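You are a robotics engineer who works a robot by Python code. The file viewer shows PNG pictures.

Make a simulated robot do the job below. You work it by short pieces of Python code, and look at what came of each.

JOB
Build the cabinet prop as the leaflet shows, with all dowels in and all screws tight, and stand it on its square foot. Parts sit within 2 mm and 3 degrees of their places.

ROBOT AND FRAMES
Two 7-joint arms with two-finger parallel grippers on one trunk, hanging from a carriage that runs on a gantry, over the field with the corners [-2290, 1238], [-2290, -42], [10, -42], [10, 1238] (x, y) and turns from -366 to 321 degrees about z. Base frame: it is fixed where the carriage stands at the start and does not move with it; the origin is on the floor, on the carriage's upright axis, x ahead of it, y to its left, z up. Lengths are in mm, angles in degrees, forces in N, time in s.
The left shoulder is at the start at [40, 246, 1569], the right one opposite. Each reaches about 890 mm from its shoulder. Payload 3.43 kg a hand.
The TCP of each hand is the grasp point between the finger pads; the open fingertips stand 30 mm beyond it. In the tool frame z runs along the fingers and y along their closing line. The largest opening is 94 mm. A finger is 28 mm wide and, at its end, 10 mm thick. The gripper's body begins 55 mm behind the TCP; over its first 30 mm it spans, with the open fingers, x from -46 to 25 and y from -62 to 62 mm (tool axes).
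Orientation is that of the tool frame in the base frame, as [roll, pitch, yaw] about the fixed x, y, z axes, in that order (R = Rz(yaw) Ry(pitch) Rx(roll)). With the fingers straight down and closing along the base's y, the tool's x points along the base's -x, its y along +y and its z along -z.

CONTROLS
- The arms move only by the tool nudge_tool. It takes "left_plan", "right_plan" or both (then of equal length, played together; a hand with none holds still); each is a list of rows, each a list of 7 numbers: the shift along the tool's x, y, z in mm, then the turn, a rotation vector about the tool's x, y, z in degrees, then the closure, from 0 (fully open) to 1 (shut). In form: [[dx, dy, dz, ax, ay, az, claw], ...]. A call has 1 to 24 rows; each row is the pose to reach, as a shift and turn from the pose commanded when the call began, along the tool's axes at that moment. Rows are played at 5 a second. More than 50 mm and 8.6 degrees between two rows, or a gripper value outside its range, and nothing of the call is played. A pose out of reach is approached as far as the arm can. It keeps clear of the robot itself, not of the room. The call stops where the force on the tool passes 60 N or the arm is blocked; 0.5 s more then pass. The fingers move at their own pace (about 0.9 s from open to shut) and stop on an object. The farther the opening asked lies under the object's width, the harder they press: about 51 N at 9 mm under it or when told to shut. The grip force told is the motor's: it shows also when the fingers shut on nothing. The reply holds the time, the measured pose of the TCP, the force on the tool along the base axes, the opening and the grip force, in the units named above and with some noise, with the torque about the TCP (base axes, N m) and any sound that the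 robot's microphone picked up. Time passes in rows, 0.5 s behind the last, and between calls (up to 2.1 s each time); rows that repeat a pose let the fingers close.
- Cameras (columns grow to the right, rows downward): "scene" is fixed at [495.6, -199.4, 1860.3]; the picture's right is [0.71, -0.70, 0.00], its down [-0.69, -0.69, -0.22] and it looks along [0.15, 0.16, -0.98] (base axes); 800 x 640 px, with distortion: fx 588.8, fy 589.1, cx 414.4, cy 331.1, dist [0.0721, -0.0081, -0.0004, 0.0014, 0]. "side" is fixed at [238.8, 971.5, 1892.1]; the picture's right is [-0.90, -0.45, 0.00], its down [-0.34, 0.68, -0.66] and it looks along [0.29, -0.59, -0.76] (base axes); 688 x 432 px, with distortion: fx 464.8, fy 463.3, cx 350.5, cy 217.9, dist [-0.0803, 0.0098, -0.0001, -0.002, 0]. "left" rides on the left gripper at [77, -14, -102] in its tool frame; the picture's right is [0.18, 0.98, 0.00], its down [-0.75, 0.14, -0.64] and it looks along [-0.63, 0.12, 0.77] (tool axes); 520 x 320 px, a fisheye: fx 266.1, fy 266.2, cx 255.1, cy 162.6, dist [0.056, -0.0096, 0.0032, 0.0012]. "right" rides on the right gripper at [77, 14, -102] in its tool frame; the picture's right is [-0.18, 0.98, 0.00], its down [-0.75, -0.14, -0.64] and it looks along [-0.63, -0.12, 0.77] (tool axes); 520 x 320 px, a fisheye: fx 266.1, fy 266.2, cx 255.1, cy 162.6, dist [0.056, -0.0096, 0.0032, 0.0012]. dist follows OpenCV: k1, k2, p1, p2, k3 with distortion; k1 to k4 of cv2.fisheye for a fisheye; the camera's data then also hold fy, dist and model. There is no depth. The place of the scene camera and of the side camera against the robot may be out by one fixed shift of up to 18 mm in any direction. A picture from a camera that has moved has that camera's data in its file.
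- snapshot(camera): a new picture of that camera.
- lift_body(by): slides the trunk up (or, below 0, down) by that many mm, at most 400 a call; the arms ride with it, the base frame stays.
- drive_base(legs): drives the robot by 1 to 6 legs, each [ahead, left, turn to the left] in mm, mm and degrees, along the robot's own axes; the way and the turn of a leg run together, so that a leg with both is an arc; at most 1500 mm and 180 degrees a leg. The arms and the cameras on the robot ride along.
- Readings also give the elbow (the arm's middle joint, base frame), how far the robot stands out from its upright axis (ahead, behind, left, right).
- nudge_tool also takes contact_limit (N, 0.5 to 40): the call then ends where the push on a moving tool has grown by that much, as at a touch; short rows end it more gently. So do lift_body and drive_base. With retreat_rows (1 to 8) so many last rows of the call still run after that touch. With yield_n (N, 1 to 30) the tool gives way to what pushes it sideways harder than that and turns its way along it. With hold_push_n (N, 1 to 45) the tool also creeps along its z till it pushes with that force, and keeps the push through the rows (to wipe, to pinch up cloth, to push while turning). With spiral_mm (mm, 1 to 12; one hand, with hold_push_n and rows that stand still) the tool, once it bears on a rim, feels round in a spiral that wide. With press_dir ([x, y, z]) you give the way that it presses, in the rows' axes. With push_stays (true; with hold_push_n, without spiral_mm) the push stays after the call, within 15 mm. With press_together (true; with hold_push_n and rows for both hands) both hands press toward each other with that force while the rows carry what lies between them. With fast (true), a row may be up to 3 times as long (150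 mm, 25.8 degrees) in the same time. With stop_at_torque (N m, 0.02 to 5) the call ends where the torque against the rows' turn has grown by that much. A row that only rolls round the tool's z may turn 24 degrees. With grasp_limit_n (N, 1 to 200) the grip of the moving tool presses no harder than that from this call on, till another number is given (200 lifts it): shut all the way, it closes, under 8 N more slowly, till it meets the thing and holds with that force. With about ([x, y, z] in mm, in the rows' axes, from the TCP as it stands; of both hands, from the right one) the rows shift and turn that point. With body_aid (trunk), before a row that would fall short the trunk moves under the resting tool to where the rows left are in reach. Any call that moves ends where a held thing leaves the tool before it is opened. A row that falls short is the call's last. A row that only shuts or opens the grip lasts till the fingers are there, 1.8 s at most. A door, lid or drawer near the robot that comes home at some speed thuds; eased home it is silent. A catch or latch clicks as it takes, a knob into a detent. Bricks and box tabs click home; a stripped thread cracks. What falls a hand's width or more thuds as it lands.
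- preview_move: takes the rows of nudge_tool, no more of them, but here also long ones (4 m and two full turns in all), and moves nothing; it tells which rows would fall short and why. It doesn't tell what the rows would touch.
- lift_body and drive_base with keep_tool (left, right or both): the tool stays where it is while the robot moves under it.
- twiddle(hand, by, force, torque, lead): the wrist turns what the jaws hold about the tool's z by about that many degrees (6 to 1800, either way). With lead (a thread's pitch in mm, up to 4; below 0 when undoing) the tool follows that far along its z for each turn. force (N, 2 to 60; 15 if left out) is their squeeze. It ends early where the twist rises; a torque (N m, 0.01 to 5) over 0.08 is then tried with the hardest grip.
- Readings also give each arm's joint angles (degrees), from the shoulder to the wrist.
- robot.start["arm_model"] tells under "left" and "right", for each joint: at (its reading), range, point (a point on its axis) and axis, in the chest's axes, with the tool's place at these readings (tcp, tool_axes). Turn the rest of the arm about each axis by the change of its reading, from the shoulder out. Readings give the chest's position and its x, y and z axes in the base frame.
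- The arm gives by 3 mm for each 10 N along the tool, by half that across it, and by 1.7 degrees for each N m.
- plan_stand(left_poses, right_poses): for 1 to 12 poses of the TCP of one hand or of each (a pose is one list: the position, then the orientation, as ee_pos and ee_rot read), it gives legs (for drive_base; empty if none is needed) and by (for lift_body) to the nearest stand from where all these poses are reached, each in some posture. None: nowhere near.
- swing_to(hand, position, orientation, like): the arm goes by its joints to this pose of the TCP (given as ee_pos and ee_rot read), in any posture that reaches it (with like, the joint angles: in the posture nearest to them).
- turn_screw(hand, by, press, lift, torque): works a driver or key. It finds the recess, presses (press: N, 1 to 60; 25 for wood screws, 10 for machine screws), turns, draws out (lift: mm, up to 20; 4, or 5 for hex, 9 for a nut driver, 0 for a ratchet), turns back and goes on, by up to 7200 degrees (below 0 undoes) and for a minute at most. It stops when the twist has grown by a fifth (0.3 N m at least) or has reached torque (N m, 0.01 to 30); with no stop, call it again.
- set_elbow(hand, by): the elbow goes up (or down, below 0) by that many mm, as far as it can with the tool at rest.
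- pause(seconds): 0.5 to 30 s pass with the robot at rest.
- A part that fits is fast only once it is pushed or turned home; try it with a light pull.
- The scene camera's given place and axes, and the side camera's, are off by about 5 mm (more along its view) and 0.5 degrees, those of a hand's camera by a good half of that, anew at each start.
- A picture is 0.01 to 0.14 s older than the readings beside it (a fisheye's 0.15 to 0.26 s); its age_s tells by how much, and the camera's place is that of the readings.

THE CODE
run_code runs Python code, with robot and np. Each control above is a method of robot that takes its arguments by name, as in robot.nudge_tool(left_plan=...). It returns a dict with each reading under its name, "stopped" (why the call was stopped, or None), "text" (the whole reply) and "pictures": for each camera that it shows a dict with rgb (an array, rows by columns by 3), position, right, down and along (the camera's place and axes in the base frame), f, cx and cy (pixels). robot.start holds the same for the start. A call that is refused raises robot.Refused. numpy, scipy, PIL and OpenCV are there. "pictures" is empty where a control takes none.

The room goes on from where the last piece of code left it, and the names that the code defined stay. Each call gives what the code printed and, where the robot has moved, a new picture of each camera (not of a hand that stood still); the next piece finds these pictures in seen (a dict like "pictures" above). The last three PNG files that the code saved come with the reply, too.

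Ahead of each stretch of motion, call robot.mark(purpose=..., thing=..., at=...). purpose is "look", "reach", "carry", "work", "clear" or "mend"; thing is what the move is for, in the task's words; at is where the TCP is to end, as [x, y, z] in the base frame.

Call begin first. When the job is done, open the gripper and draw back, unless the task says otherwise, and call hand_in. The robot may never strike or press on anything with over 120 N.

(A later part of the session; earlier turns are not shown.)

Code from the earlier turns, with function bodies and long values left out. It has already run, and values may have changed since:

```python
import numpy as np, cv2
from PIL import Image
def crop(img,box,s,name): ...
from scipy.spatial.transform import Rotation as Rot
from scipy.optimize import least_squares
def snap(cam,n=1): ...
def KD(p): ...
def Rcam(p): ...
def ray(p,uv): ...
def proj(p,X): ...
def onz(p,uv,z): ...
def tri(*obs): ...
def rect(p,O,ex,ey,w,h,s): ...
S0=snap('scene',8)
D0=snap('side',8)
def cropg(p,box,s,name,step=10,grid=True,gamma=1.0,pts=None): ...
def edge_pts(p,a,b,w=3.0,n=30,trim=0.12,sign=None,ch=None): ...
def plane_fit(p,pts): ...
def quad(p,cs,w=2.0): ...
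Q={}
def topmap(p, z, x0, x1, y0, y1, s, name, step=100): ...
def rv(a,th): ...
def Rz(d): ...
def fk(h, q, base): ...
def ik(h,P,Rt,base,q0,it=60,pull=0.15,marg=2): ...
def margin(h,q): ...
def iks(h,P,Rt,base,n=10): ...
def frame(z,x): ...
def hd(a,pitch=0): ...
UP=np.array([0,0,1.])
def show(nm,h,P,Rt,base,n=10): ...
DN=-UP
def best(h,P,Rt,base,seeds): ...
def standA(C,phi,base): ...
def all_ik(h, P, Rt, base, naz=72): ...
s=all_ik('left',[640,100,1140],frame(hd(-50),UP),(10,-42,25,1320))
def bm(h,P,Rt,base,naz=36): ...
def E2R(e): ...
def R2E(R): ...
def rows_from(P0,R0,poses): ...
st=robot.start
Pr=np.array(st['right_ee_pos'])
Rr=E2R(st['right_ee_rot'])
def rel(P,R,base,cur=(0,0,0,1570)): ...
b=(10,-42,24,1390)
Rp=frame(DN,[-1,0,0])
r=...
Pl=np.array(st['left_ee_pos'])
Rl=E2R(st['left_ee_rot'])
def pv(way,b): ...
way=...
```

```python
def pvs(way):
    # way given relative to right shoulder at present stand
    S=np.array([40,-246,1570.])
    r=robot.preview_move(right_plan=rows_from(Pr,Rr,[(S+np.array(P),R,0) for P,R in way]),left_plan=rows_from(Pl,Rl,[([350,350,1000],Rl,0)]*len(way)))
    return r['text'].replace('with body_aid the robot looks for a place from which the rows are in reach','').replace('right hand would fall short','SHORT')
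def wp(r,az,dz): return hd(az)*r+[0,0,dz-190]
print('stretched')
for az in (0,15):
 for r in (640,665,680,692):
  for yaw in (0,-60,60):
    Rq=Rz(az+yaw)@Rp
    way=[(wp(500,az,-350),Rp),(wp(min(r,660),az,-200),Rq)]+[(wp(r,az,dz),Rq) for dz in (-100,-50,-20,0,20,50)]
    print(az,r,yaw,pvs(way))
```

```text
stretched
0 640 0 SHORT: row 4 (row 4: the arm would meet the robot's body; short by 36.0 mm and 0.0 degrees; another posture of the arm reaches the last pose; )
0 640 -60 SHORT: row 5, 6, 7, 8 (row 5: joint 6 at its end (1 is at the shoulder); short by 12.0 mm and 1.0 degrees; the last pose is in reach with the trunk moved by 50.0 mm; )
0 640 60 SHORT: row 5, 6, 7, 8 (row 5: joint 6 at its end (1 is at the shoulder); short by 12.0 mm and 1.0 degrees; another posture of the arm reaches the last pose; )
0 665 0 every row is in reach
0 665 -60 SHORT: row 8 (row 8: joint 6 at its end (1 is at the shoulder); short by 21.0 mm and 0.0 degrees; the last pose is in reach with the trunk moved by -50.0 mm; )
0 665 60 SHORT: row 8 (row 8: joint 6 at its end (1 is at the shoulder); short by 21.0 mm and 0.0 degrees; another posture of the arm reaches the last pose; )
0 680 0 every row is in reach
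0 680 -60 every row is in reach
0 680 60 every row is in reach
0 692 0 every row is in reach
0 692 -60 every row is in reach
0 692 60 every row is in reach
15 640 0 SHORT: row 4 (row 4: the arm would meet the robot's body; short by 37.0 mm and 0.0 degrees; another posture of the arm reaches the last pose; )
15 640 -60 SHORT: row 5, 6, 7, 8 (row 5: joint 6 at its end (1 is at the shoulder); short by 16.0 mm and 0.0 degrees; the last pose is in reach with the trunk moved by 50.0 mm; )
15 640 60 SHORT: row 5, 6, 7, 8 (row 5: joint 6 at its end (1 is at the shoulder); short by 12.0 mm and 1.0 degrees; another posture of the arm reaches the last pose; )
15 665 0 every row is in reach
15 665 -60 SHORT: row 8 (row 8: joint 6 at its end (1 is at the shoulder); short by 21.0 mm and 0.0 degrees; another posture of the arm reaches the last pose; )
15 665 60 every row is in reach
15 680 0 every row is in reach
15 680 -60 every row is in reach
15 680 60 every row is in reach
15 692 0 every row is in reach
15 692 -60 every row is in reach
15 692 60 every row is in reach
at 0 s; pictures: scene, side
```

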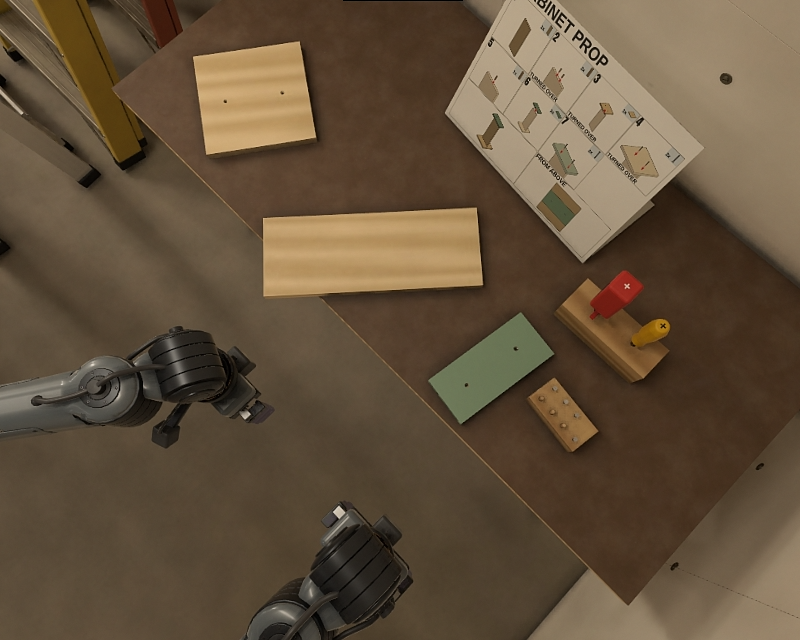

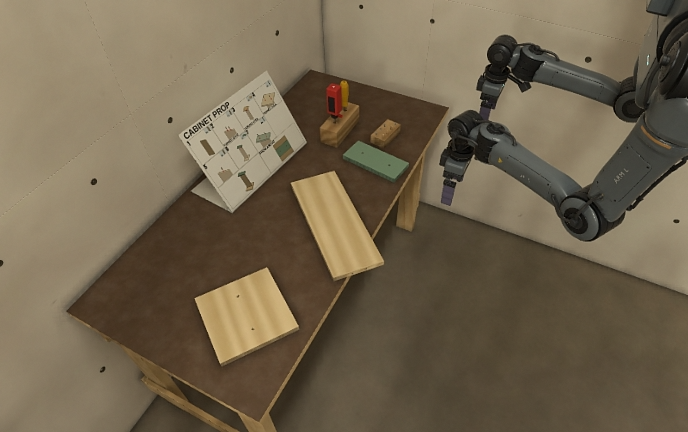

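```python
for cam in ('left','right'):
    for i in range(3):
        r=robot.snapshot(camera=cam);p=r['pictures'][cam];print(cam,p['position'],p['along'].round(4).tolist(),p['age_s'],list(r.keys()))
L0=snap('left',8);R0=snap('right',8)
cropg(L0,(0,0,520,320),2.5,'a.png',step=20,gamma=0.8,pts=proj(L0,[[507.2,219.9,788.8],[612.3,338.3,788.4],[580.5,759.3,770],[621.3,513,789.5],[743.9,692.3,790.7],[614.7,-111,787.7],[585.4,-613,772]]))
cropg(R0,(0,0,520,320),2.5,'b.png',step=20,gamma=0.8,pts=proj(R0,[[507.2,219.9,788.8],[612.3,338.3,788.4],[600.4,-208.6,787.7],[621.3,513,789.5],[658.5,-167.3,787.7],[614.7,-111,787.7],[585.4,-613,772],[702.2,-377.1,806.5],[719.9,-259.2,806.1]]))
```

```text
left [ 314.4   18.3 1111.6] [0.6315, 0.1188, -0.7662] 0.211 ['stopped', 'text', 'taken', 'pictures']
left [ 314.4   18.3 1111.6] [0.6315, 0.1188, -0.7662] 0.211 ['stopped', 'text', 'taken', 'pictures']
left [ 314.4   18.3 1111.6] [0.6315, 0.1188, -0.7662] 0.211 ['stopped', 'text', 'taken', 'pictures']
right [ 307.9 -240.9 1174.6] [0.6305, -0.117, -0.7673] 0.213 ['stopped', 'text', 'taken', 'pictures']
right [ 307.9 -240.9 1174.6] [0.6305, -0.117, -0.7673] 0.213 ['stopped', 'text', 'taken', 'pictures']
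right [ 307.9 -240.9 1174.6] [0.6305, -0.117, -0.7673] 0.213 ['stopped', 'text', 'taken', 'pictures']
at 0 s; pictures: a.png, b.png
```

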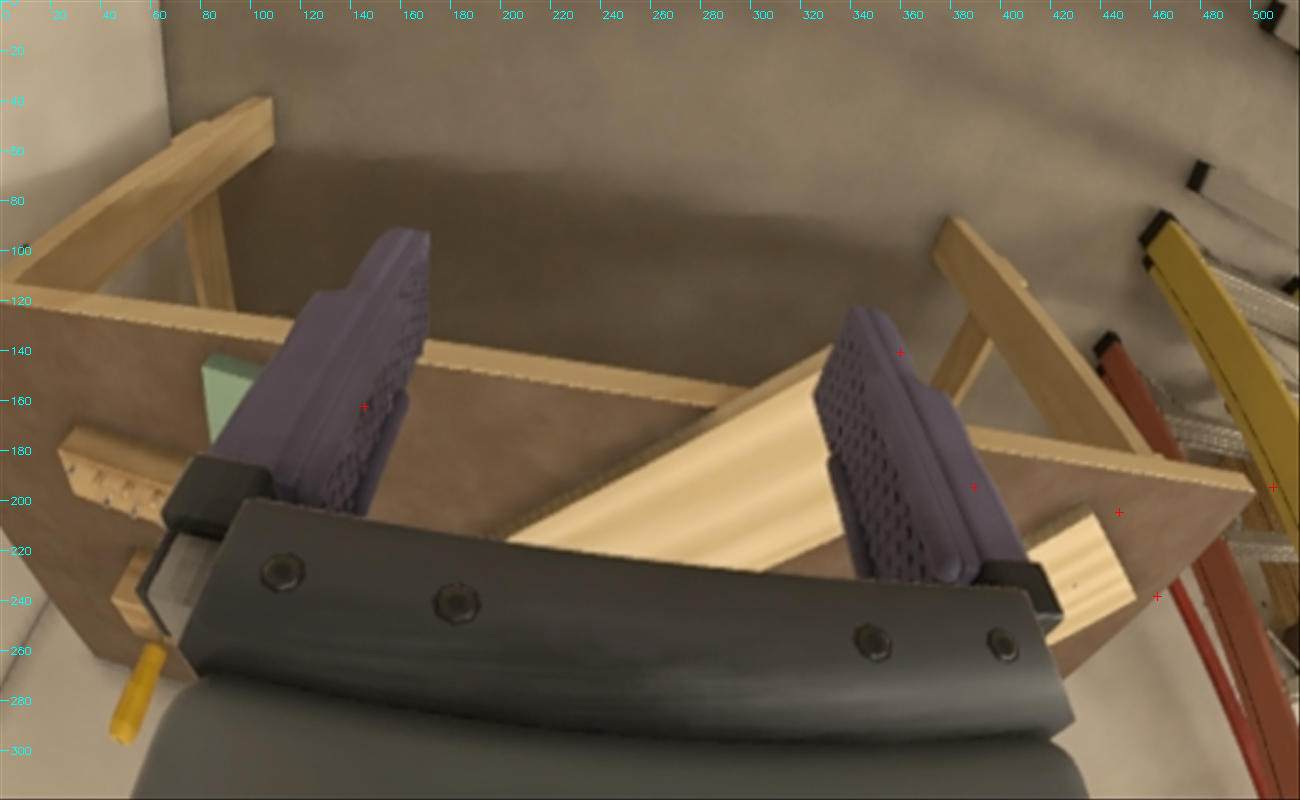

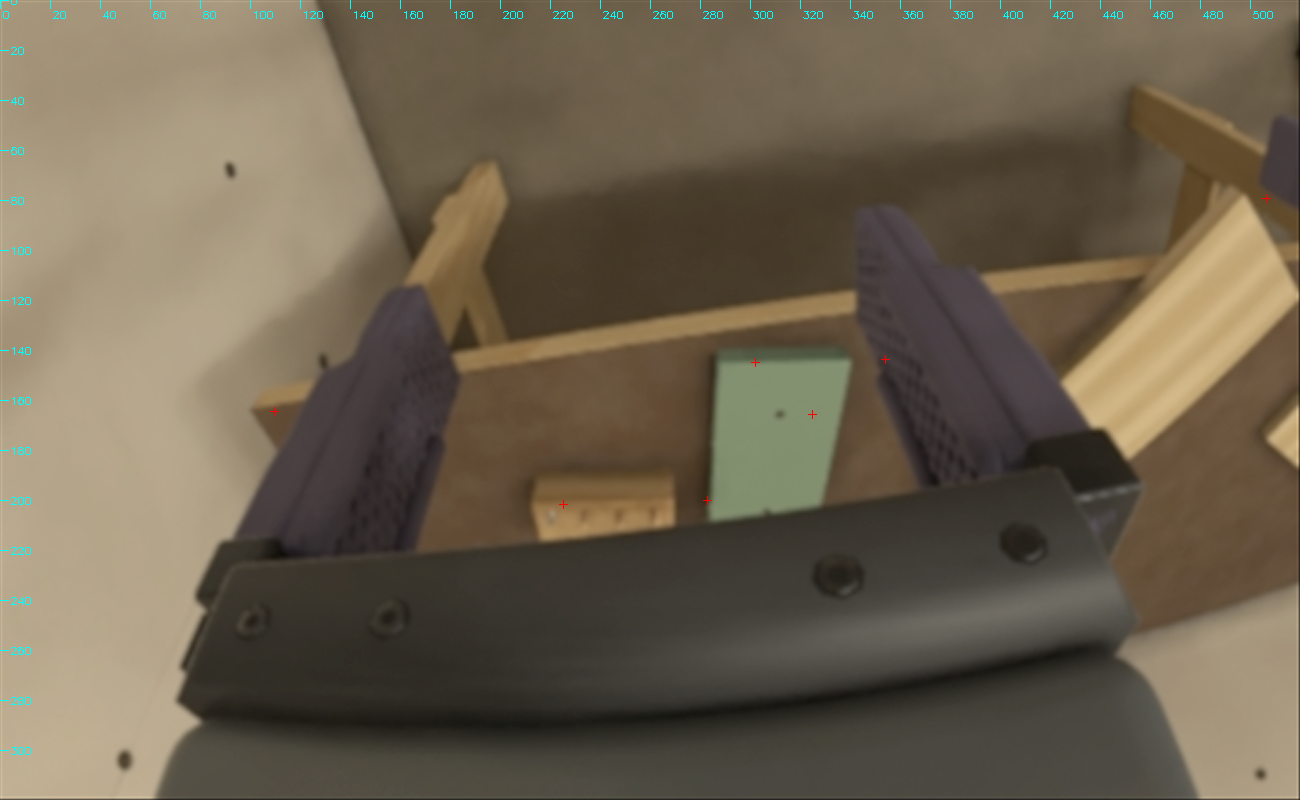

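```python
def tile(ims,name,cols=3):
    h=max(i.shape[0] for i in ims);w=max(i.shape[1] for i in ims);rows=(len(ims)+cols-1)//cols
    o=np.zeros((rows*(h+4),cols*(w+4),3),np.uint8)
    for k,i in enumerate(ims): o[(k//cols)*(h+4):(k//cols)*(h+4)+i.shape[0],(k%cols)*(w+4):(k%cols)*(w+4)+i.shape[1]]=i
    Image.fromarray(o).save(name)
def zoom(p,c,r=20,s=10,pts=None,gamma=0.8,step=5): return cropg(p,(int(c[0])-r,int(c[1])-r,int(c[0])+r,int(c[1])+r),s,None,step=step,gamma=gamma,pts=pts)
tile([zoom(R0,c) for c in [(103,162),(225,202),(262,202),(298,155),(335,148),(497,85),(505,175),(505,120),(193,72)]],'a.png')
tile([zoom(L0,c) for c in [(35,185),(90,152),(437,215),(445,238),(495,195),(52,285),(50,245),(100,50),(382,95)]],'b.png')
tile([zoom(S0,c) for c in [(113,90),(628,600),(726,78),(759,466),(674,566)]]+[zoom(D0,c) for c in [(262,415),(447,107),(310,72),(68,311),(408,225),(360,15),(432,21)]],'c.png',4)
```

```text
at 0 s; pictures: a.png, b.png, c.png
```

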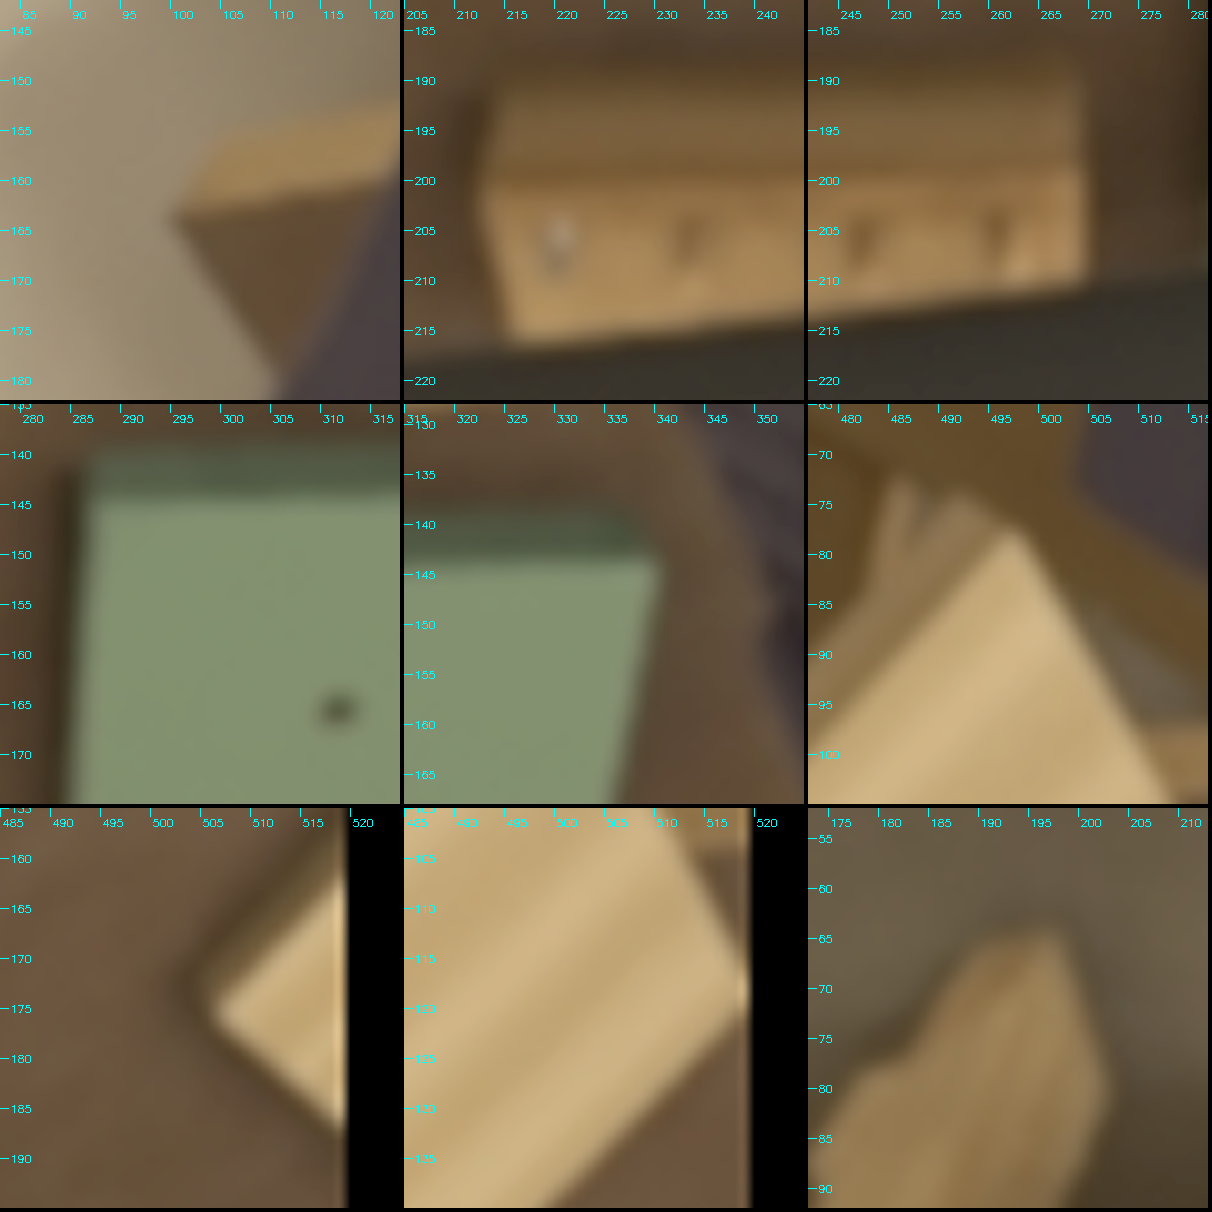

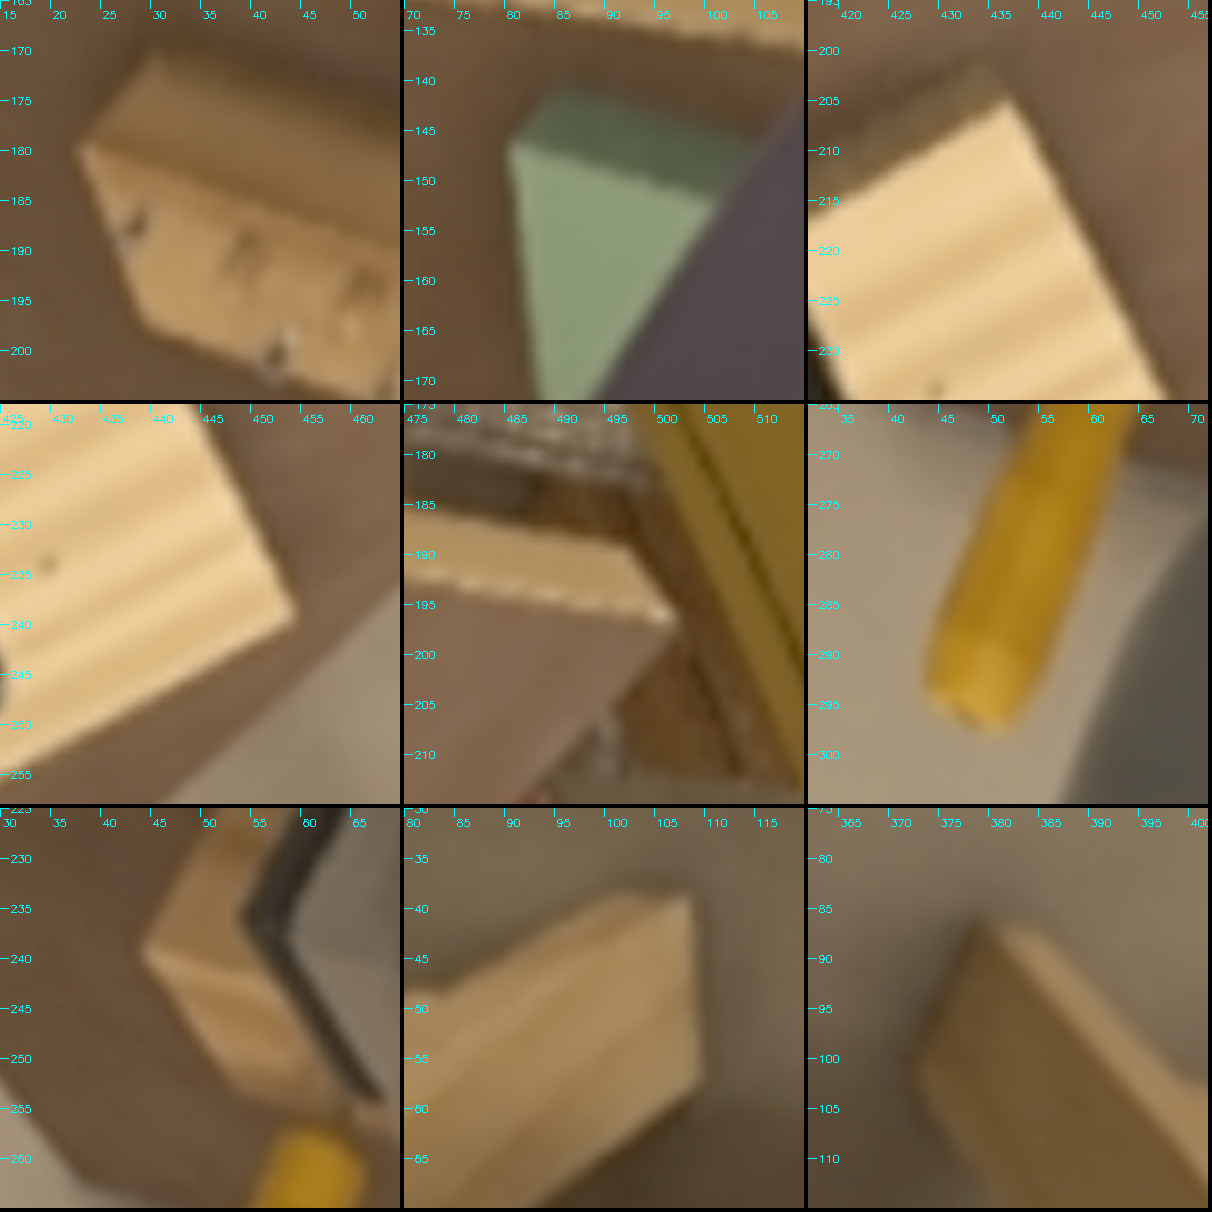

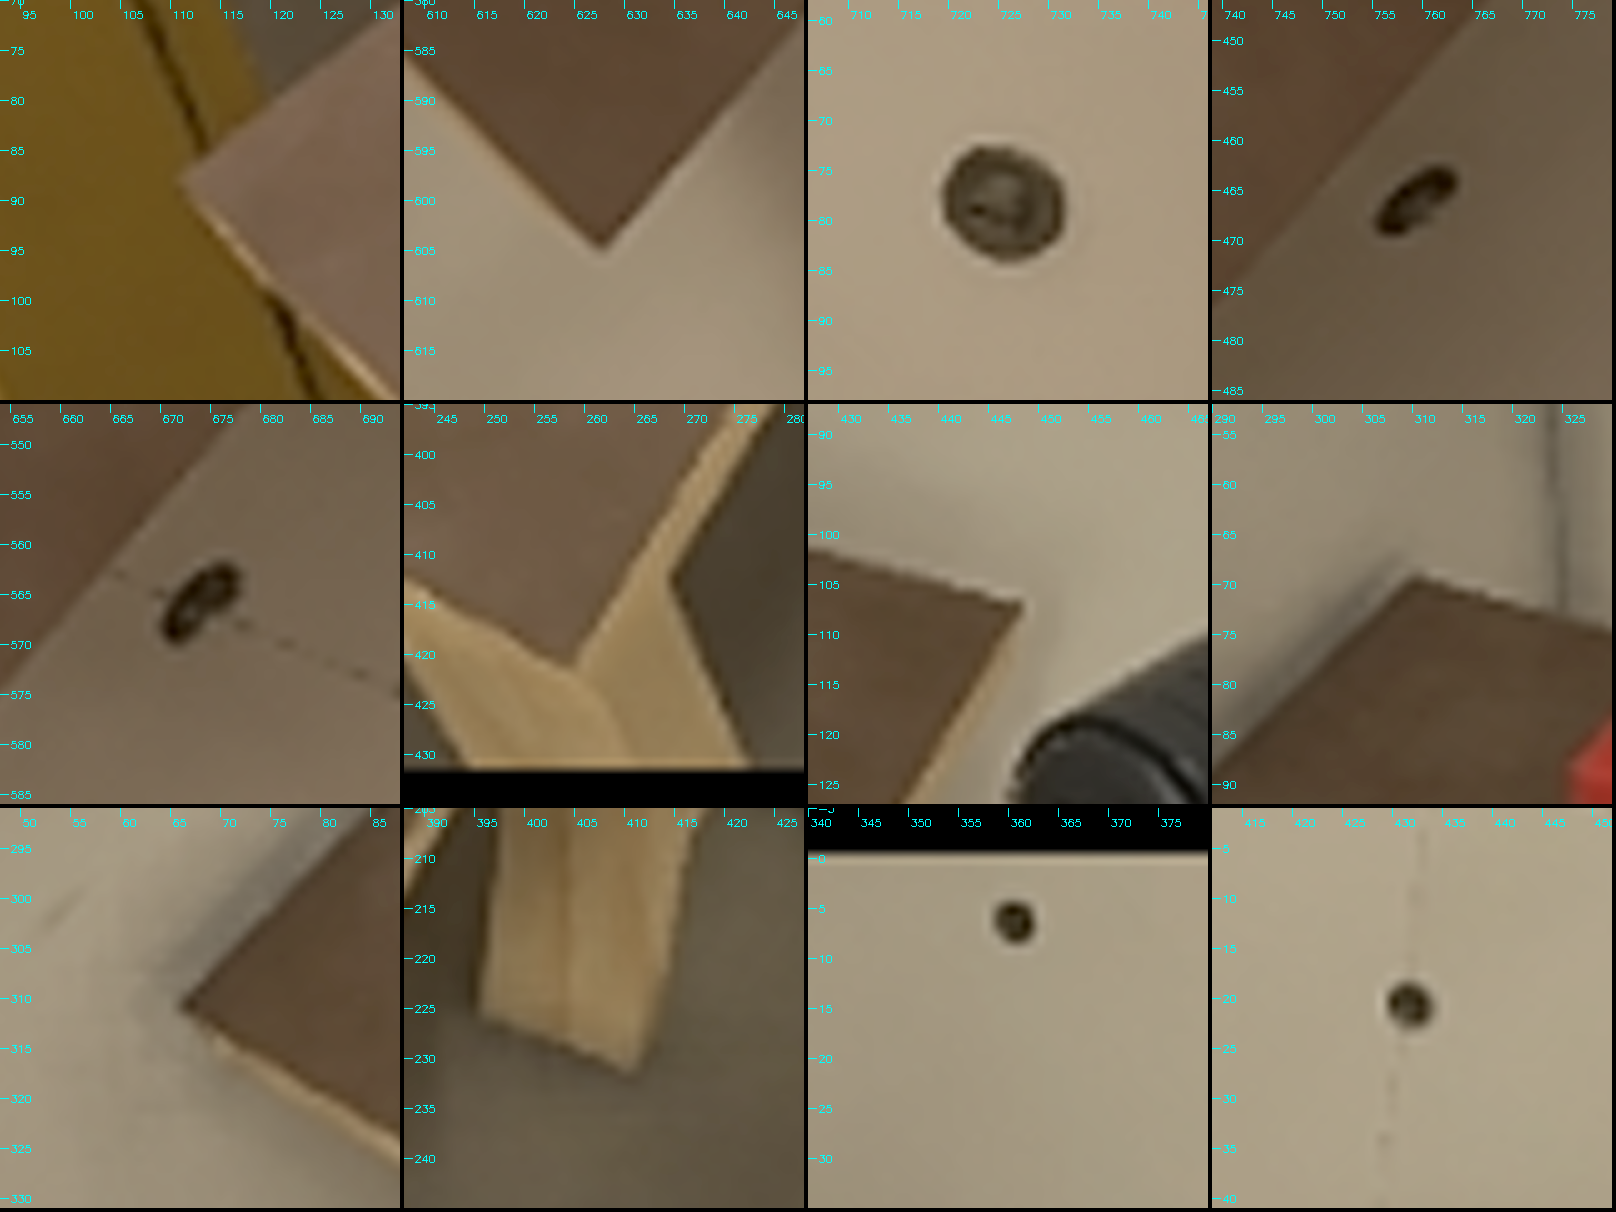

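```python
from scipy.sparse import lil_matrix
CAMS=['scene','side','left','right']
CAL={c:np.zeros(6) for c in CAMS}
PICS={}   # name -> (cam, pic)
OBS=[]    # (pic name, point name, uv, sigma)
PTS={}
LEVEL={}  # point -> level group
KNOWN=[]  # (point, xyz (nan allowed), sigma)
LEVK={}   # level group -> (z, sigma)
def corr(p,d,e=None):
    R=Rcam(p);q=dict(p);pos=p['position']+R@d[:3];R=R@Rot.from_rotvec(np.radians(d[3:6])).as_matrix()
    if e is not None: pos=pos+e[:3];R=Rot.from_rotvec(np.radians(e[3:6])).as_matrix()@R
    q['position']=pos;q['right'],q['down'],q['along']=R.T;return q
def cal(p,cam): return corr(p,CAL[cam])
def ob(pic,pt,uv,s=0.5): OBS.append((pic,pt,np.array(uv,float),s))
def BA(verbose=True,thr=1.2):
    names=sorted({o[1] for o in OBS});hp=[k for k,(c,p) in PICS.items() if c in('left','right')];lv=sorted(set(LEVEL[n] for n in names if n in LEVEL))
    for n in names:
        if n not in PTS:
            PTS[n]=tri(*[(cal(PICS[o[0]][1],PICS[o[0]][0]),o[2]) for o in OBS if o[1]==n])[0]
    ix={n:i for i,n in enumerate(names)}
    grp={k:[o for o in OBS if o[0]==k] for k in PICS}
    G={k:(np.array([ix[o[1]] for o in v]),np.array([o[2] for o in v]),np.array([o[3] for o in v])) for k,v in grp.items() if v}
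    x0=np.r_[np.concatenate([CAL[c] for c in CAMS]),np.zeros(3),np.zeros(6*len(hp)),[np.mean([PTS[n][2] for n in names if LEVEL.get(n)==l]) for l in lv],np.concatenate([PTS[n] for n in names])]
    o1=27+6*len(hp);o2=o1+len(lv)
    Rs={c:Rcam(robot.start['pictures'][c]) for c in CAMS}
    def res(x,det=False):
        X=x[o2:].reshape(-1,3);r=[];dd={}
        for k,(ii,uv,s) in G.items():
            c,p=PICS[k];d=x[6*CAMS.index(c):][:6];e=x[27+6*hp.index(k):][:6] if k in hp else None
            er=proj(corr(p,d,e),X[ii])-uv;dd[k]=er;r.append((er/s[:,None]).ravel())
        for i,c in enumerate(CAMS):
            d=x[6*i:6*i+6]
            if i<2: r.append((d[:3]-Rs[c].T@x[24:27])/[3.5,3.5,7]);r.append(d[3:]/0.35)
            else: r.append(d[:3]/2.0);r.append(d[3:]/0.22)
        r.append(x[24:27]/10);r.append((x[27:o1].reshape(-1,6)/[.5,.5,.5,.07,.07,.07]).ravel())
        r.append([(X[ix[n],2]-x[o1+lv.index(LEVEL[n])])/0.3 for n in names if n in LEVEL])
        for l,(z,s) in LEVK.items():
            if l in lv: r.append([(x[o1+lv.index(l)]-z)/s])
        for n,P,s in KNOWN:
            if n in ix: r.append(np.nan_to_num((X[ix[n]]-P)/s))
        return dd if det else np.concatenate(r)
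    so=least_squares(res,x0,loss='soft_l1',f_scale=2.0,x_scale='jac',max_nfev=40);x=so.x
    for i,c in enumerate(CAMS): CAL[c]=x[6*i:6*i+6].copy()
    for n in names: PTS[n]=x[o2:].reshape(-1,3)[ix[n]].copy()
    cov=np.linalg.pinv(so.jac.T@so.jac);sd=np.sqrt(np.diag(cov))
    global PSD; PSD={n:sd[o2:].reshape(-1,3)[ix[n]] for n in names}
    if verbose:
        print('cost',so.cost.round(1),'n',len(so.fun)-len(x),'shift',x[24:27],'levels',dict(zip(lv,x[o1:o2].round(1))))
        for i,c in enumerate(CAMS): print(c,CAL[c],'+-',sd[6*i:6*i+6])
        for k,er in res(x,True).items():
            print(' ',k,'rms',np.sqrt((er**2).mean()).round(2),[(o[1],e.round(1).tolist()) for o,e in zip(grp[k],er) if np.abs(e).max()>thr])
PICS.update(S0=('scene',S0),D0=('side',D0),L0=('left',L0),R0=('right',R0))
for k,(a,b) in Q.items():
    for i in range(4):
        s=0.2 if k!='head' else 0.6
        ob('S0',k+str(i),a[i],s);ob('D0',k+str(i),b[i],s);LEVEL[k+str(i)]='board'
for nm,a,b,s in [('tabFL',(110.7,88),(259,422.3),.5),('tabFR',(627.8,605.3),(448.6,107.2),.4),('redtop',(626.5,285.7),(333,86.3),.4),('yeltop',(662.7,325.4),(344,81.5),.5),
  ('fh1',(224.8,100.8),(252.3,328.6),.5),('fh2',(281.7,92.2),(237.5,295.7),.5),('hh1',(466.3,384.9),(388.8,164.7),.5),('hh2',(515.8,348.7),(362.1,152.5),.5),
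  ('blk0',(554,376.5),(370,134.3),.5),('blk1',(598.7,430.7),(387.5,118.5),.5),('blk2',(572,451.3),(400.6,124),.5),('blk3',(528,396.5),(383.3,140.5),.5),
  ('std0',(587.3,277.4),(319,127),.5),('std2',(642.8,378.2),(358.8,105),.5),('std3',(561.7,304),(336,132),.5),
  ('leafBL',(445,113),(232.3,212.5),.8),('leafBR',(582.5,262.5),(307,142),.8),('leafTR',(704.5,147.5),(266.5,70.5),.8)]:
    ob('S0',nm,a,s);ob('D0',nm,b,s)
ob('D0','tabBR',(310,69),.4);ob('D0','tabBL',(65.3,311),.4)
PTS['tabBR']=onz(D0,[(310,69)],770)[0];PTS['tabBL']=onz(D0,[(65.3,311)],770)[0]
for n in ('tabFL','tabFR','tabBR','tabBL'): LEVEL[n]='table'
for n in ('fh1','fh2','hh1','hh2'): pass
for i in range(4): LEVEL['blk%d'%i]='blk'
for i in (0,2,3): LEVEL['std%d'%i]='std'
for n,uv in [('tabFR',(99.7,163.7)),('blk2',(212.5,201)),('blk3',(269.7,198.7)),('head3',(286.7,144.2)),('head0',(340.7,143.5)),('hh1',(311.8,165.5)),('post3',(497.5,76.8)),('foot2',(505.7,175.7)),('post0',(520.3,118.7))]: ob('R0',n,uv,.6)
for n,uv in [('blk2',(22.7,179.4)),('blk1',(29.3,197.6)),('head3',(80.3,146.3)),('foot3',(437,204.8)),('foot0',(454.6,239.4)),('fh1',(429.8,234)),('tabFL',(502.5,197)),('yeltop',(48.2,296)),('std2',(44,239.6))]: ob('L0',n,uv,.6)
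BA()
for n in sorted(PTS): print(n,PTS[n].round(1),PSD[n].round(1))
```

```text
cost 17.4 n 83 shift [ -0.21 -18.74   1.34] levels {'blk': np.float64(801.4), 'board': np.float64(783.5), 'std': np.float64(836.2), 'table': np.float64(764.7)}
scene [14.1  14.02 -7.   -0.26  0.26  0.24] +- [3.54 3.32 4.41 0.13 0.16 0.14]
side [  8.43 -13.39  10.87   0.09  -0.11   0.16] +- [4.18 3.67 7.19 0.12 0.13 0.14]
left [ 0.66 -1.69 -2.63  0.08  0.02 -0.15] +- [1.82 1.9  2.   0.18 0.15 0.13]
right [ 0.89  1.62  2.66 -0.17 -0.11  0.06] +- [1.83 1.9  2.03 0.2  0.15 0.13]
  S0 rms 0.11 []
  D0 rms 0.23 []
  L0 rms 0.24 []
  R0 rms 0.35 []
blk0 [ 781.8 -295.8  801.4] [3.5 2.6 3.1]
blk1 [ 765.  -415.3  801.4] [3.5 2.9 3.1]
blk2 [ 705.3 -406.1  801.4] [3.2 2.8 3.1]
blk3 [ 722.  -287.1  801.4] [3.3 2.4 3.1]
fh1 [730.6 551.3 783.2] [3.4 4.3 3.2]
fh2 [824.9 485.6 784.1] [3.8 4.1 3.3]
foot0 [750.2 670.  783.5] [3.5 4.8 2.9]
foot1 [930.3 546.1 783.5] [4.2 4.4 2.9]
foot2 [806.3 366.  783.5] [3.5 3.5 2.9]
foot3 [626.  490.  783.5] [2.9 3.9 2.9]
head0 [ 617.4 -136.9  783.5] [2.7 2.2 2.9]
head1 [ 833.6 -169.7  783.5] [3.7 2.5 2.9]
head2 [ 818.7 -268.1  783.5] [3.7 2.6 2.9]
head3 [ 602.4 -236.1  783.5] [2.7 2.2 2.9]
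hh1 [ 661.3 -194.   783.5] [3.  2.2 3.4]
hh2 [ 775.3 -212.3  782.2] [3.5 2.5 4. ]
leafBL [1034.9  226.5  768.6] [5.  3.6 4.5]
leafBR [ 993.  -187.2  771.4] [5.1 2.9 5.4]
leafTR [1141.9 -202.2 1027.3] [5.8 2.9 4.2]
post0 [616.1 314.4 783.5] [2.7 3.2 2.9]
post1 [927.6  35.3 783.4] [4.  2.6 2.9]
post2 [821.5 -82.9 783.5] [3.5 2.3 2.9]
post3 [510.  196.  783.5] [2.4 2.7 2.9]
redtop [ 913.5 -265.8  988.9] [4.1 2.5 3. ]
std0 [ 949.1 -213.9  836.2] [4.3 2.6 3.2]
std2 [ 878.7 -402.7  836.2] [4.1 2.9 3.2]
std3 [ 879.7 -214.9  836.2] [4.  2.5 3.2]
tabBL [1243.6  742.4  764.7] [6.6 5.7 3.3]
tabBR [1240.9 -646.8  764.7] [6.6 5.8 3.3]
tabFL [587.9 743.4 764.7] [3.2 5.2 3.3]
tabFR [ 587.2 -645.5  764.7] [3.  4.  3.3]
yeltop [ 917.3 -348.7  959.4] [4.2 2.7 3. ]
at 0 s; pictures: none, as the robot has not moved
```

```python
from scipy.interpolate import PchipInterpolator, CubicSpline
from scipy.spatial.transform import RotationSpline, Slerp
ST=dict(robot.start); LOG=[]
def upd(r):
    for k,v in r.items():
        if k not in('pictures',): ST[k]=v
    LOG.append({k:v for k,v in r.items() if k!='pictures'});return r
def pose(h): return np.array(ST[h+'_ee_pos'],float),E2R(ST[h+'_ee_rot'])
def base(): return tuple(ST['robot x, y, heading'])+(ST['chest position'][2],)
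def qj(h): return np.array(ST[h+'_joint angles'])
CL={'left':0.,'right':0.}
def brief(r,hands=('left','right')):
    print('t',r.get('time_s'),'stopped:',r.get('stopped'),'base',np.round(base(),1))
    for h in hands:
        print(' ',h,ST[h+'_ee_pos'],ST[h+'_ee_rot'],'F',ST[h+'_contact_force'],'T',ST[h+'_ft_torque'],'gap',ST[h+'_finger_gap'],ST[h+'_grip_force'],'\n     q',ST[h+'_joint angles'],'elb',ST[h+'_elbow'])
    known=set(robot.start.keys())
    for k,v in r.items():
        if k not in known: print('  *',k,':',v)
def dense(h,way,smooth=True,start=None):
    P0,R0=start or pose(h);Ps=[P0]+[np.array(w[0],float) for w in way];Rs=[R0]+[w[1] for w in way]
    cs=[CL[h]]
    for w in way: cs.append(w[2] if len(w)>2 and w[2] is not None else cs[-1])
    d=[max(np.linalg.norm(Ps[i+1]-Ps[i])/50,np.degrees(Rot.from_matrix(Rs[i].T@Rs[i+1]).magnitude())/8.6,1e-3) for i in range(len(way))]
    t=np.r_[0,np.cumsum(d)];tt=np.linspace(0,t[-1],400)
    P=PchipInterpolator(t,Ps)(tt) if smooth and len(t)>2 else np.c_[[np.interp(tt,t,np.array(Ps)[:,i]) for i in range(3)]].T
    R=Slerp(t,Rot.from_matrix(Rs))(tt);c=np.interp(tt,t,cs)
    return P,R,c
def cost(P,R): return np.r_[0,np.cumsum(np.maximum(np.linalg.norm(np.diff(P,axis=0),axis=1)/50,np.degrees((R[:-1].inv()*R[1:]).magnitude())/8.6)+1e-9)]
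def ease(n,a=2.5):
    v=np.minimum(1,np.minimum(np.arange(n)+1,n-np.arange(n))/a);return np.cumsum(v)/v.sum(),v.max()/v.sum()
def sample(D,speed=0.85,n=None):
    cs={h:cost(d[0],d[1]) for h,d in D.items()};Lm=max(c[-1] for c in cs.values())
    if n is None:
        n=1
        while ease(n)[1]*Lm>speed: n+=1
    u=ease(n)[0];out={}
    for h,(P,R,c) in D.items():
        f=np.interp(u*cs[h][-1],cs[h],np.arange(len(P)));Rr=Slerp(np.arange(len(P)),R)(f).as_matrix()
        out[h]=[(np.array([np.interp(x,np.arange(len(P)),P[:,i]) for i in range(3)]),Rr[k],float(np.clip(np.interp(x,np.arange(len(P)),c),0,1))) for k,x in enumerate(f)]
    return out
def plan(left=None,right=None,speed=0.85,n=None,smooth=True):
    return sample({h:dense(h,w,smooth) for h,w in (('left',left),('right',right)) if w},speed,n)
def prev(pl):
    n=len(next(iter(pl.values())));idx=np.unique(np.round(np.linspace(0,n-1,min(n,24))).astype(int))
    return robot.preview_move(**{h+'_plan':rows_from(*pose(h),[v[i] for i in idx]) for h,v in pl.items()})['text']
def play(pl,show=True,hold=0,**kw):
    pl={h:v+[v[-1]]*hold for h,v in pl.items()}
    n=len(next(iter(pl.values())));ref={h:pose(h) for h in pl};k=(n+23)//24;cuts=np.round(np.linspace(0,n,k+1)).astype(int)
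    for a,b in zip(cuts[:-1],cuts[1:]):
        r=upd(robot.nudge_tool(**{h+'_plan':rows_from(*ref[h],v[a:b]) for h,v in pl.items()},**kw))
        for h,v in pl.items(): ref[h]=v[b-1][:2];CL[h]=v[b-1][2]
        if r['stopped']: break
    if show: brief(r,list(pl))
    return r
def go(left=None,right=None,speed=0.85,n=None,check=True,smooth=True,**kw):
    pl=plan(left,right,speed,n,smooth)
    if check:
        t=prev(pl)
        if 'every row is in reach' not in t or 'fall short' in t: print('NOT MOVED:',t);return None
    return play(pl,**kw)
def mark(p,t,at): robot.mark(purpose=p,thing=t,at=[float(x) for x in at])
def tilt(az,t): return frame(hd(az,-90+t),-hd(az,t))   # fingers t deg from straight down, camera toward the robot
def follow(h,poses,b,q0):
    q=np.array(q0,float);out=[]
    for P,R in poses:
        q,ep,er=ik(h,np.array(P,float),R,b,q,it=25);out.append((q.round(0),round(ep,1),round(er,1)))
    return out
b=(0,0,0,1190)
Rs=tilt(20,46);tip=np.array([778,518,783.5+10]);Pf=tip-30*Rs[:,2]
for x in follow('left',[([600,420,1010],Rs),(Pf,Rs),(Pf+[-156,-63,0],Rz(-10)@Rs),(np.array([728,115,793.5])-30*tilt(-10,46)[:,2],tilt(-10,46)),([480,115,774],frame(hd(33),hd(-57))),([542,156,774],frame(hd(33),hd(-57)))],b,qj('left')): print(x)
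for b in [(0,0,0,1190),(10,-42,0,1190),(10,-42,24,1190)]:
  for P in ([480,115,774],[542,156,774]):
    print(b,P,bm('left',P,frame(hd(33),hd(-57)),b,72))
for th in (48,52,56):
  for phi in (-25,-35):
    print(th,phi,bm('left',np.r_[np.array([670,185])-47*hd(phi)[:2],1088],frame(hd(phi,-15),DN),(10,-42,th,1170),72))
for r_ in (696,699,702):
    print(r_,pvs([(wp(500,0,-350),Rp),(wp(660,-20,-200),Rz(-20)@Rp),(wp(680,-55,-50),Rz(-52)@Rp),(wp(r_,-58,-30),Rz(-52)@Rp),(wp(r_,-58,40),Rz(-52)@Rp)]))
```

```text
(array([ 25.,  12.,   9., 110.,  13., -91.,  -3.]), np.float64(0.0), np.float64(0.0))
(array([ 46.,  12.,  20.,  43.,   4., -44.,  -8.]), np.float64(0.0), np.float64(0.0))
(array([ 16.,  -0.,  31.,  94., -18., -63.,  -4.]), np.float64(0.0), np.float64(0.0))
(array([ 27.,  -3., -12.,  75.,  -1., -56.,   5.]), np.float64(0.0), np.float64(0.0))
(array([ -7., -19., -28.,  79.,  62.,  22.,  88.]), np.float64(0.0), np.float64(0.0))
(array([  3., -14., -27.,  72.,  63.,  14.,  93.]), np.float64(0.0), np.float64(0.0))
(0, 0, 0, 1190) [480, 115, 774] (np.float64(9.036788377679414), array([ -3.34, -13.96, -36.22,  76.01,  70.89,  15.24,  93.38]))
(0, 0, 0, 1190) [542, 156, 774] (np.float64(13.732184991571614), array([  6.25,  -8.91, -35.67,  69.72,  70.27,   6.76,  98.17]))
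(10, -42, 0, 1190) [480, 115, 774] (np.float64(14.138184883518761), array([ -6.14,  -7.67, -36.34,  83.14,  69.86,  11.73,  93.38]))
(10, -42, 0, 1190) [542, 156, 774] (np.float64(15.371996142149385), array([  3.13,  -2.93, -35.2 ,  76.74,  68.63,   3.86,  98.17]))
(10, -42, 24, 1190) [480, 115, 774] (np.float64(10.837356623163885), array([  8.66, -12.16, -62.34,  62.31,  71.98,   2.02, 102.96]))
(10, -42, 24, 1190) [542, 156, 774] (np.float64(11.966272933237605), array([  68.29,  -10.72, -135.03,   64.78,  -22.4 ,  -94.31, -112.54]))
48 -25 (np.float64(20.675804329489893), array([ 89.34,  -2.32, -91.47,  65.23, -13.48,   5.25,  88.59]))
48 -35 (np.float64(17.672688339361912), array([ 91.35,  -5.33, -95.95,  54.77, -10.17,  23.2 ,  88.59]))
52 -25 (np.float64(14.464809328344387), array([ 89.74,  -8.54, -92.31,  59.57, -12.95,   8.81,  88.59]))
52 -35 (np.float64(10.526006006717921), array([ 91.32, -12.47, -96.66,  47.45,  -9.74,  27.45,  88.59]))
56 -25 (np.float64(8.065377939163653), array([ 90.06, -14.93, -93.14,  53.44, -12.44,  12.66,  88.59]))
56 -35 (np.float64(2.7109145335296034), array([  92.24,  -20.29, -101.49,   39.12,   -4.81,   32.71,   93.38]))
696 SHORT: row 5 (row 5: the arm would meet the robot's body; short by 21.0 mm and 0.0 degrees; another posture of the arm reaches the last pose; )
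699 every row is in reach
702 every row is in reach
at 0 s; pictures: scene, side
```

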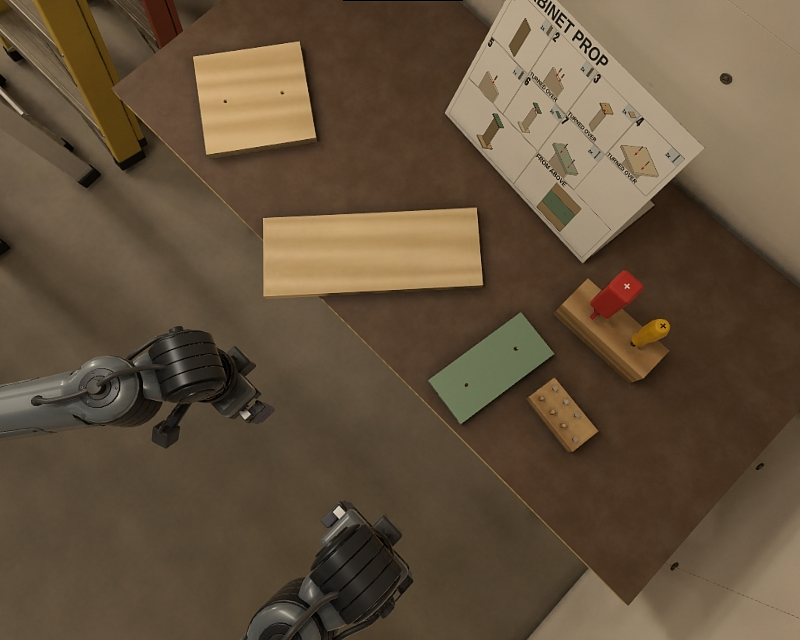

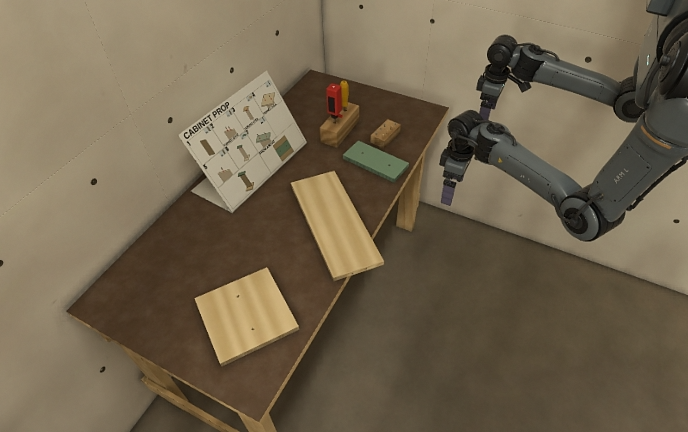

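```python
Rs=tilt(20,46);tip=np.array([778,518,783.5+10]);Pf=tip-30*Rs[:,2]
mark('reach','square foot',Pf)
r=go(left=[([625,440,1000],Rs)])
La=snap('left',4);sa=dict(ST)
print(La['position'],(pose('left')[1].T@(La['position']-pose('left')[0])))
r=upd(robot.lift_body(by=-380,keep_tool='left'));brief(r)
print(r['text'])
```

```text
t 3.1 stopped: None base [   0.2    0.4    0.1 1570.3]
  left [625.1, 440.0, 999.1] [-179.9, 45.9, -160.1] F [0.6, 0.1, -0.3] T [-0.01, 0.02, 0.0] gap 93.9 0.1 
     q [17.1, 14.9, 0.2, 54.9, 0.6, -28.8, 20.4] elb [164.5, 333.0, 1265.4]
  * left joints allow a turn about the tool's z of : [320.0, -300.0]
[ 510.6  383.8 1014.3] [  77.32  -14.05 -101.61]
t 9.3 stopped: None base [   0.2    0.4    0.1 1189.2]
  left [624.6, 440.5, 1000.2] [179.8, 45.8, -160.3] F [0.1, -0.1, -0.8] T [0.03, 0.0, -0.03] gap 93.9 0.1 
     q [28.5, 10.6, 18.3, 102.7, -20.0, -87.0, 19.3] elb [223.9, 316.8, 910.5]
  right [384.7, -257.1, 692.5] [180.0, 0.0, 179.9] F [0.4, 0.0, -0.2] T [0.01, -0.02, -0.01] gap 93.9 0.1 
     q [-7.9, 0.3, 0.9, 108.1, 2.3, -100.3, -3.1] elb [25.7, -246.5, 851.6]
time_s: 9.3
left_ee_pos: [624.6, 440.5, 1000.2]
left_ee_rot: [179.8, 45.8, -160.3]
left_contact_force: [0.1, -0.1, -0.8]
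left_ft_torque: [0.03, 0.0, -0.03]
left_finger_gap: 93.9
left_grip_force: 0.1
left_joint angles: [28.5, 10.6, 18.3, 102.7, -20.0, -87.0, 19.3]
left_elbow: [223.9, 316.8, 910.5]
right_ee_pos: [384.7, -257.1, 692.5]
right_ee_rot: [180.0, 0.0, 179.9]
right_contact_force: [0.4, 0.0, -0.2]
right_ft_torque: [0.01, -0.02, -0.01]
right_finger_gap: 93.9
right_grip_force: 0.1
right_joint angles: [-7.9, 0.3, 0.9, 108.1, 2.3, -100.3, -3.1]
right_elbow: [25.7, -246.5, 851.6]
trunk travel left (down, up): [-342.0, 439.0]
robot x, y, heading: [0.2, 0.4, 0.1]
stands out: [674.0, 94.0, 505.0, 319.0]
chest position: [-0.0, 0.1, 1189.2]
chest axes: [[1.0, 0.0, -0.0001], [0.0, 1.0, 0.0], [0.0001, 0.0, 1.0]]
at 9 s; pictures: scene, right, left, side
```

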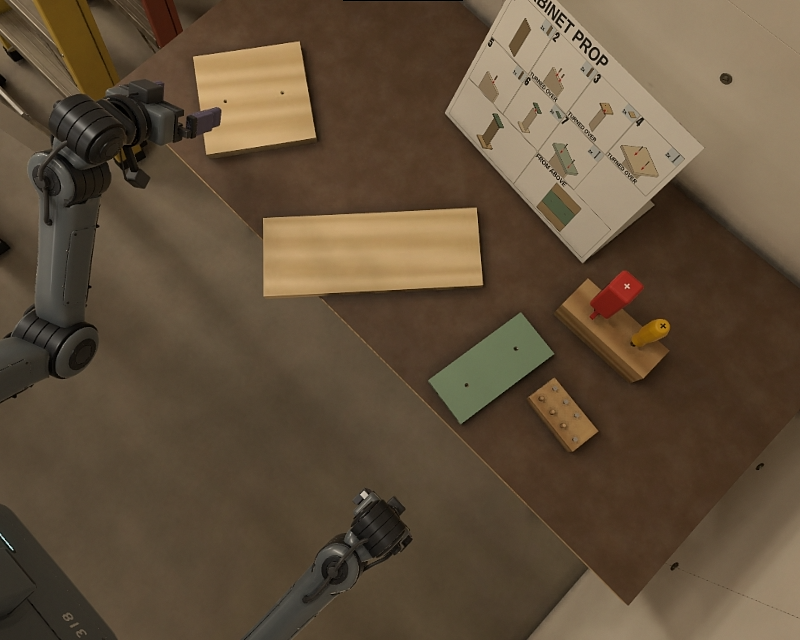

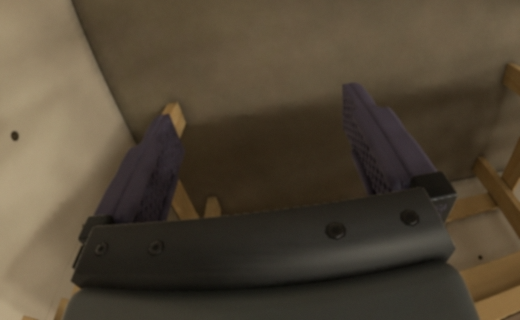

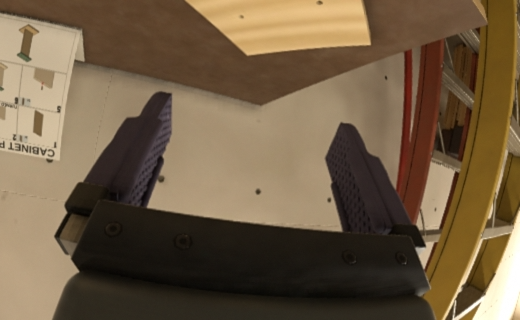

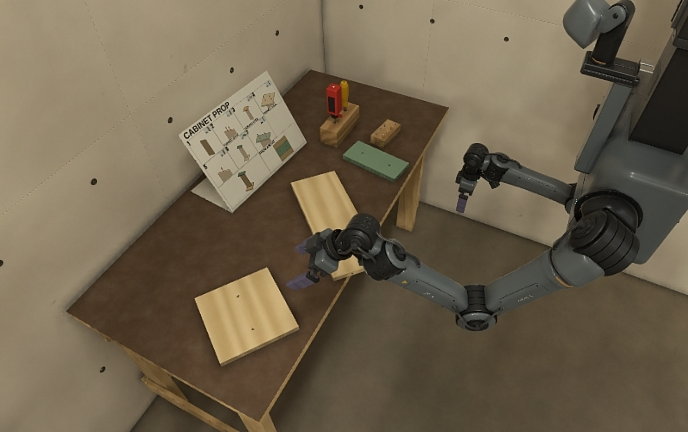

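```python
def corner(p,cam,A,B,C,px=28,w=2.5,ch=None):
    # refine image of corner A whose edges run toward B and C (3D)
    q=cal(p,cam);a=proj(q,A)[0];off=np.zeros(2)
    for it in range(3):
        ns=[]
        for X in (B,C):
            X=np.array(X,float);e=proj(q,A+(X-A)*0.02)[0]-a;f=min(0.95,0.02*px/np.linalg.norm(e));b=proj(q,A+(X-A)*f)[0]
            ns.append(plane_fit(q,edge_pts(p,a+off,b+off,w if it==0 else 1.8,n=14,trim=0.15,ch=ch)))
        d=np.cross(*ns);d*=np.sign(d@(A-q['position']));off=proj(q,q['position']+d/np.linalg.norm(d)*500)[0]-a
    return a+off,off
def hsnap(h,n=4):
    p=snap(h,n);p['P'],p['R']=pose(h);p['q']=qj(h);p['base']=base();return p
L1=hsnap('left',6);PICS['L1']=('left',L1)
print(L1['R'].T@(L1['position']-L1['P']),(L1['R'].T@Rcam(L1)).T.round(4).tolist())
print((E2R(sa['left_ee_rot']).T@Rcam(La)).T.round(4).tolist())
print(fk('left',qj('left'),base())[0],L1['P'])
P=PTS;pts=[]
for n,b,c in [('foot0','foot1','foot3'),('foot1','foot0','foot2'),('tabBL','tabFL','tabBR'),('tabFL','tabBL','tabFR')]:
    uv,off=corner(L1,'left',P[n],P[b],P[c]);print(n,uv,off);pts.append(uv)
q=cal(L1,'left')
tile([zoom(L1,proj(q,P[n])[0],pts=proj(q,P[n])) for n in ('foot0','foot1','tabBL','tabFL','fh1','fh2')],'a.png')
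S1=snap('scene',4);D1=snap('side',4)
def toolpts(h,L): P0,R0=pose(h);return P0+np.array(L,float)@R0.T
tips=[[x,y,30] for x in(-14,14) for y in (-47,47,-57,57)]
tile([zoom(S1,(205,120),30,10,pts=proj(cal(S1,'scene'),toolpts('left',tips))),zoom(D1,(305,265),30,10,pts=proj(cal(D1,'side'),toolpts('left',tips)))],'b.png',2)
```

```text
[  75.27  -14.81 -101.55] [[0.1868, 0.9824, 0.0019], [-0.7523, 0.1443, -0.6428], [-0.6317, 0.1186, 0.7661]]
[[0.1829, 0.9831, -0.0008], [-0.7544, 0.1398, -0.6414], [-0.6305, 0.1179, 0.7672]]
[624.92 441.56 999.71] [ 624.6  440.5 1000.2]
foot0 [370.64  44.58] [1.51 0.49]
foot1 [246.73  55.23] [0.81 0.43]
tabBL [259.89 105.57] [-0.15  0.26]
tabFL [487.68  24.11] [0.87 1.02]
at 9 s; pictures: a.png, b.png
```

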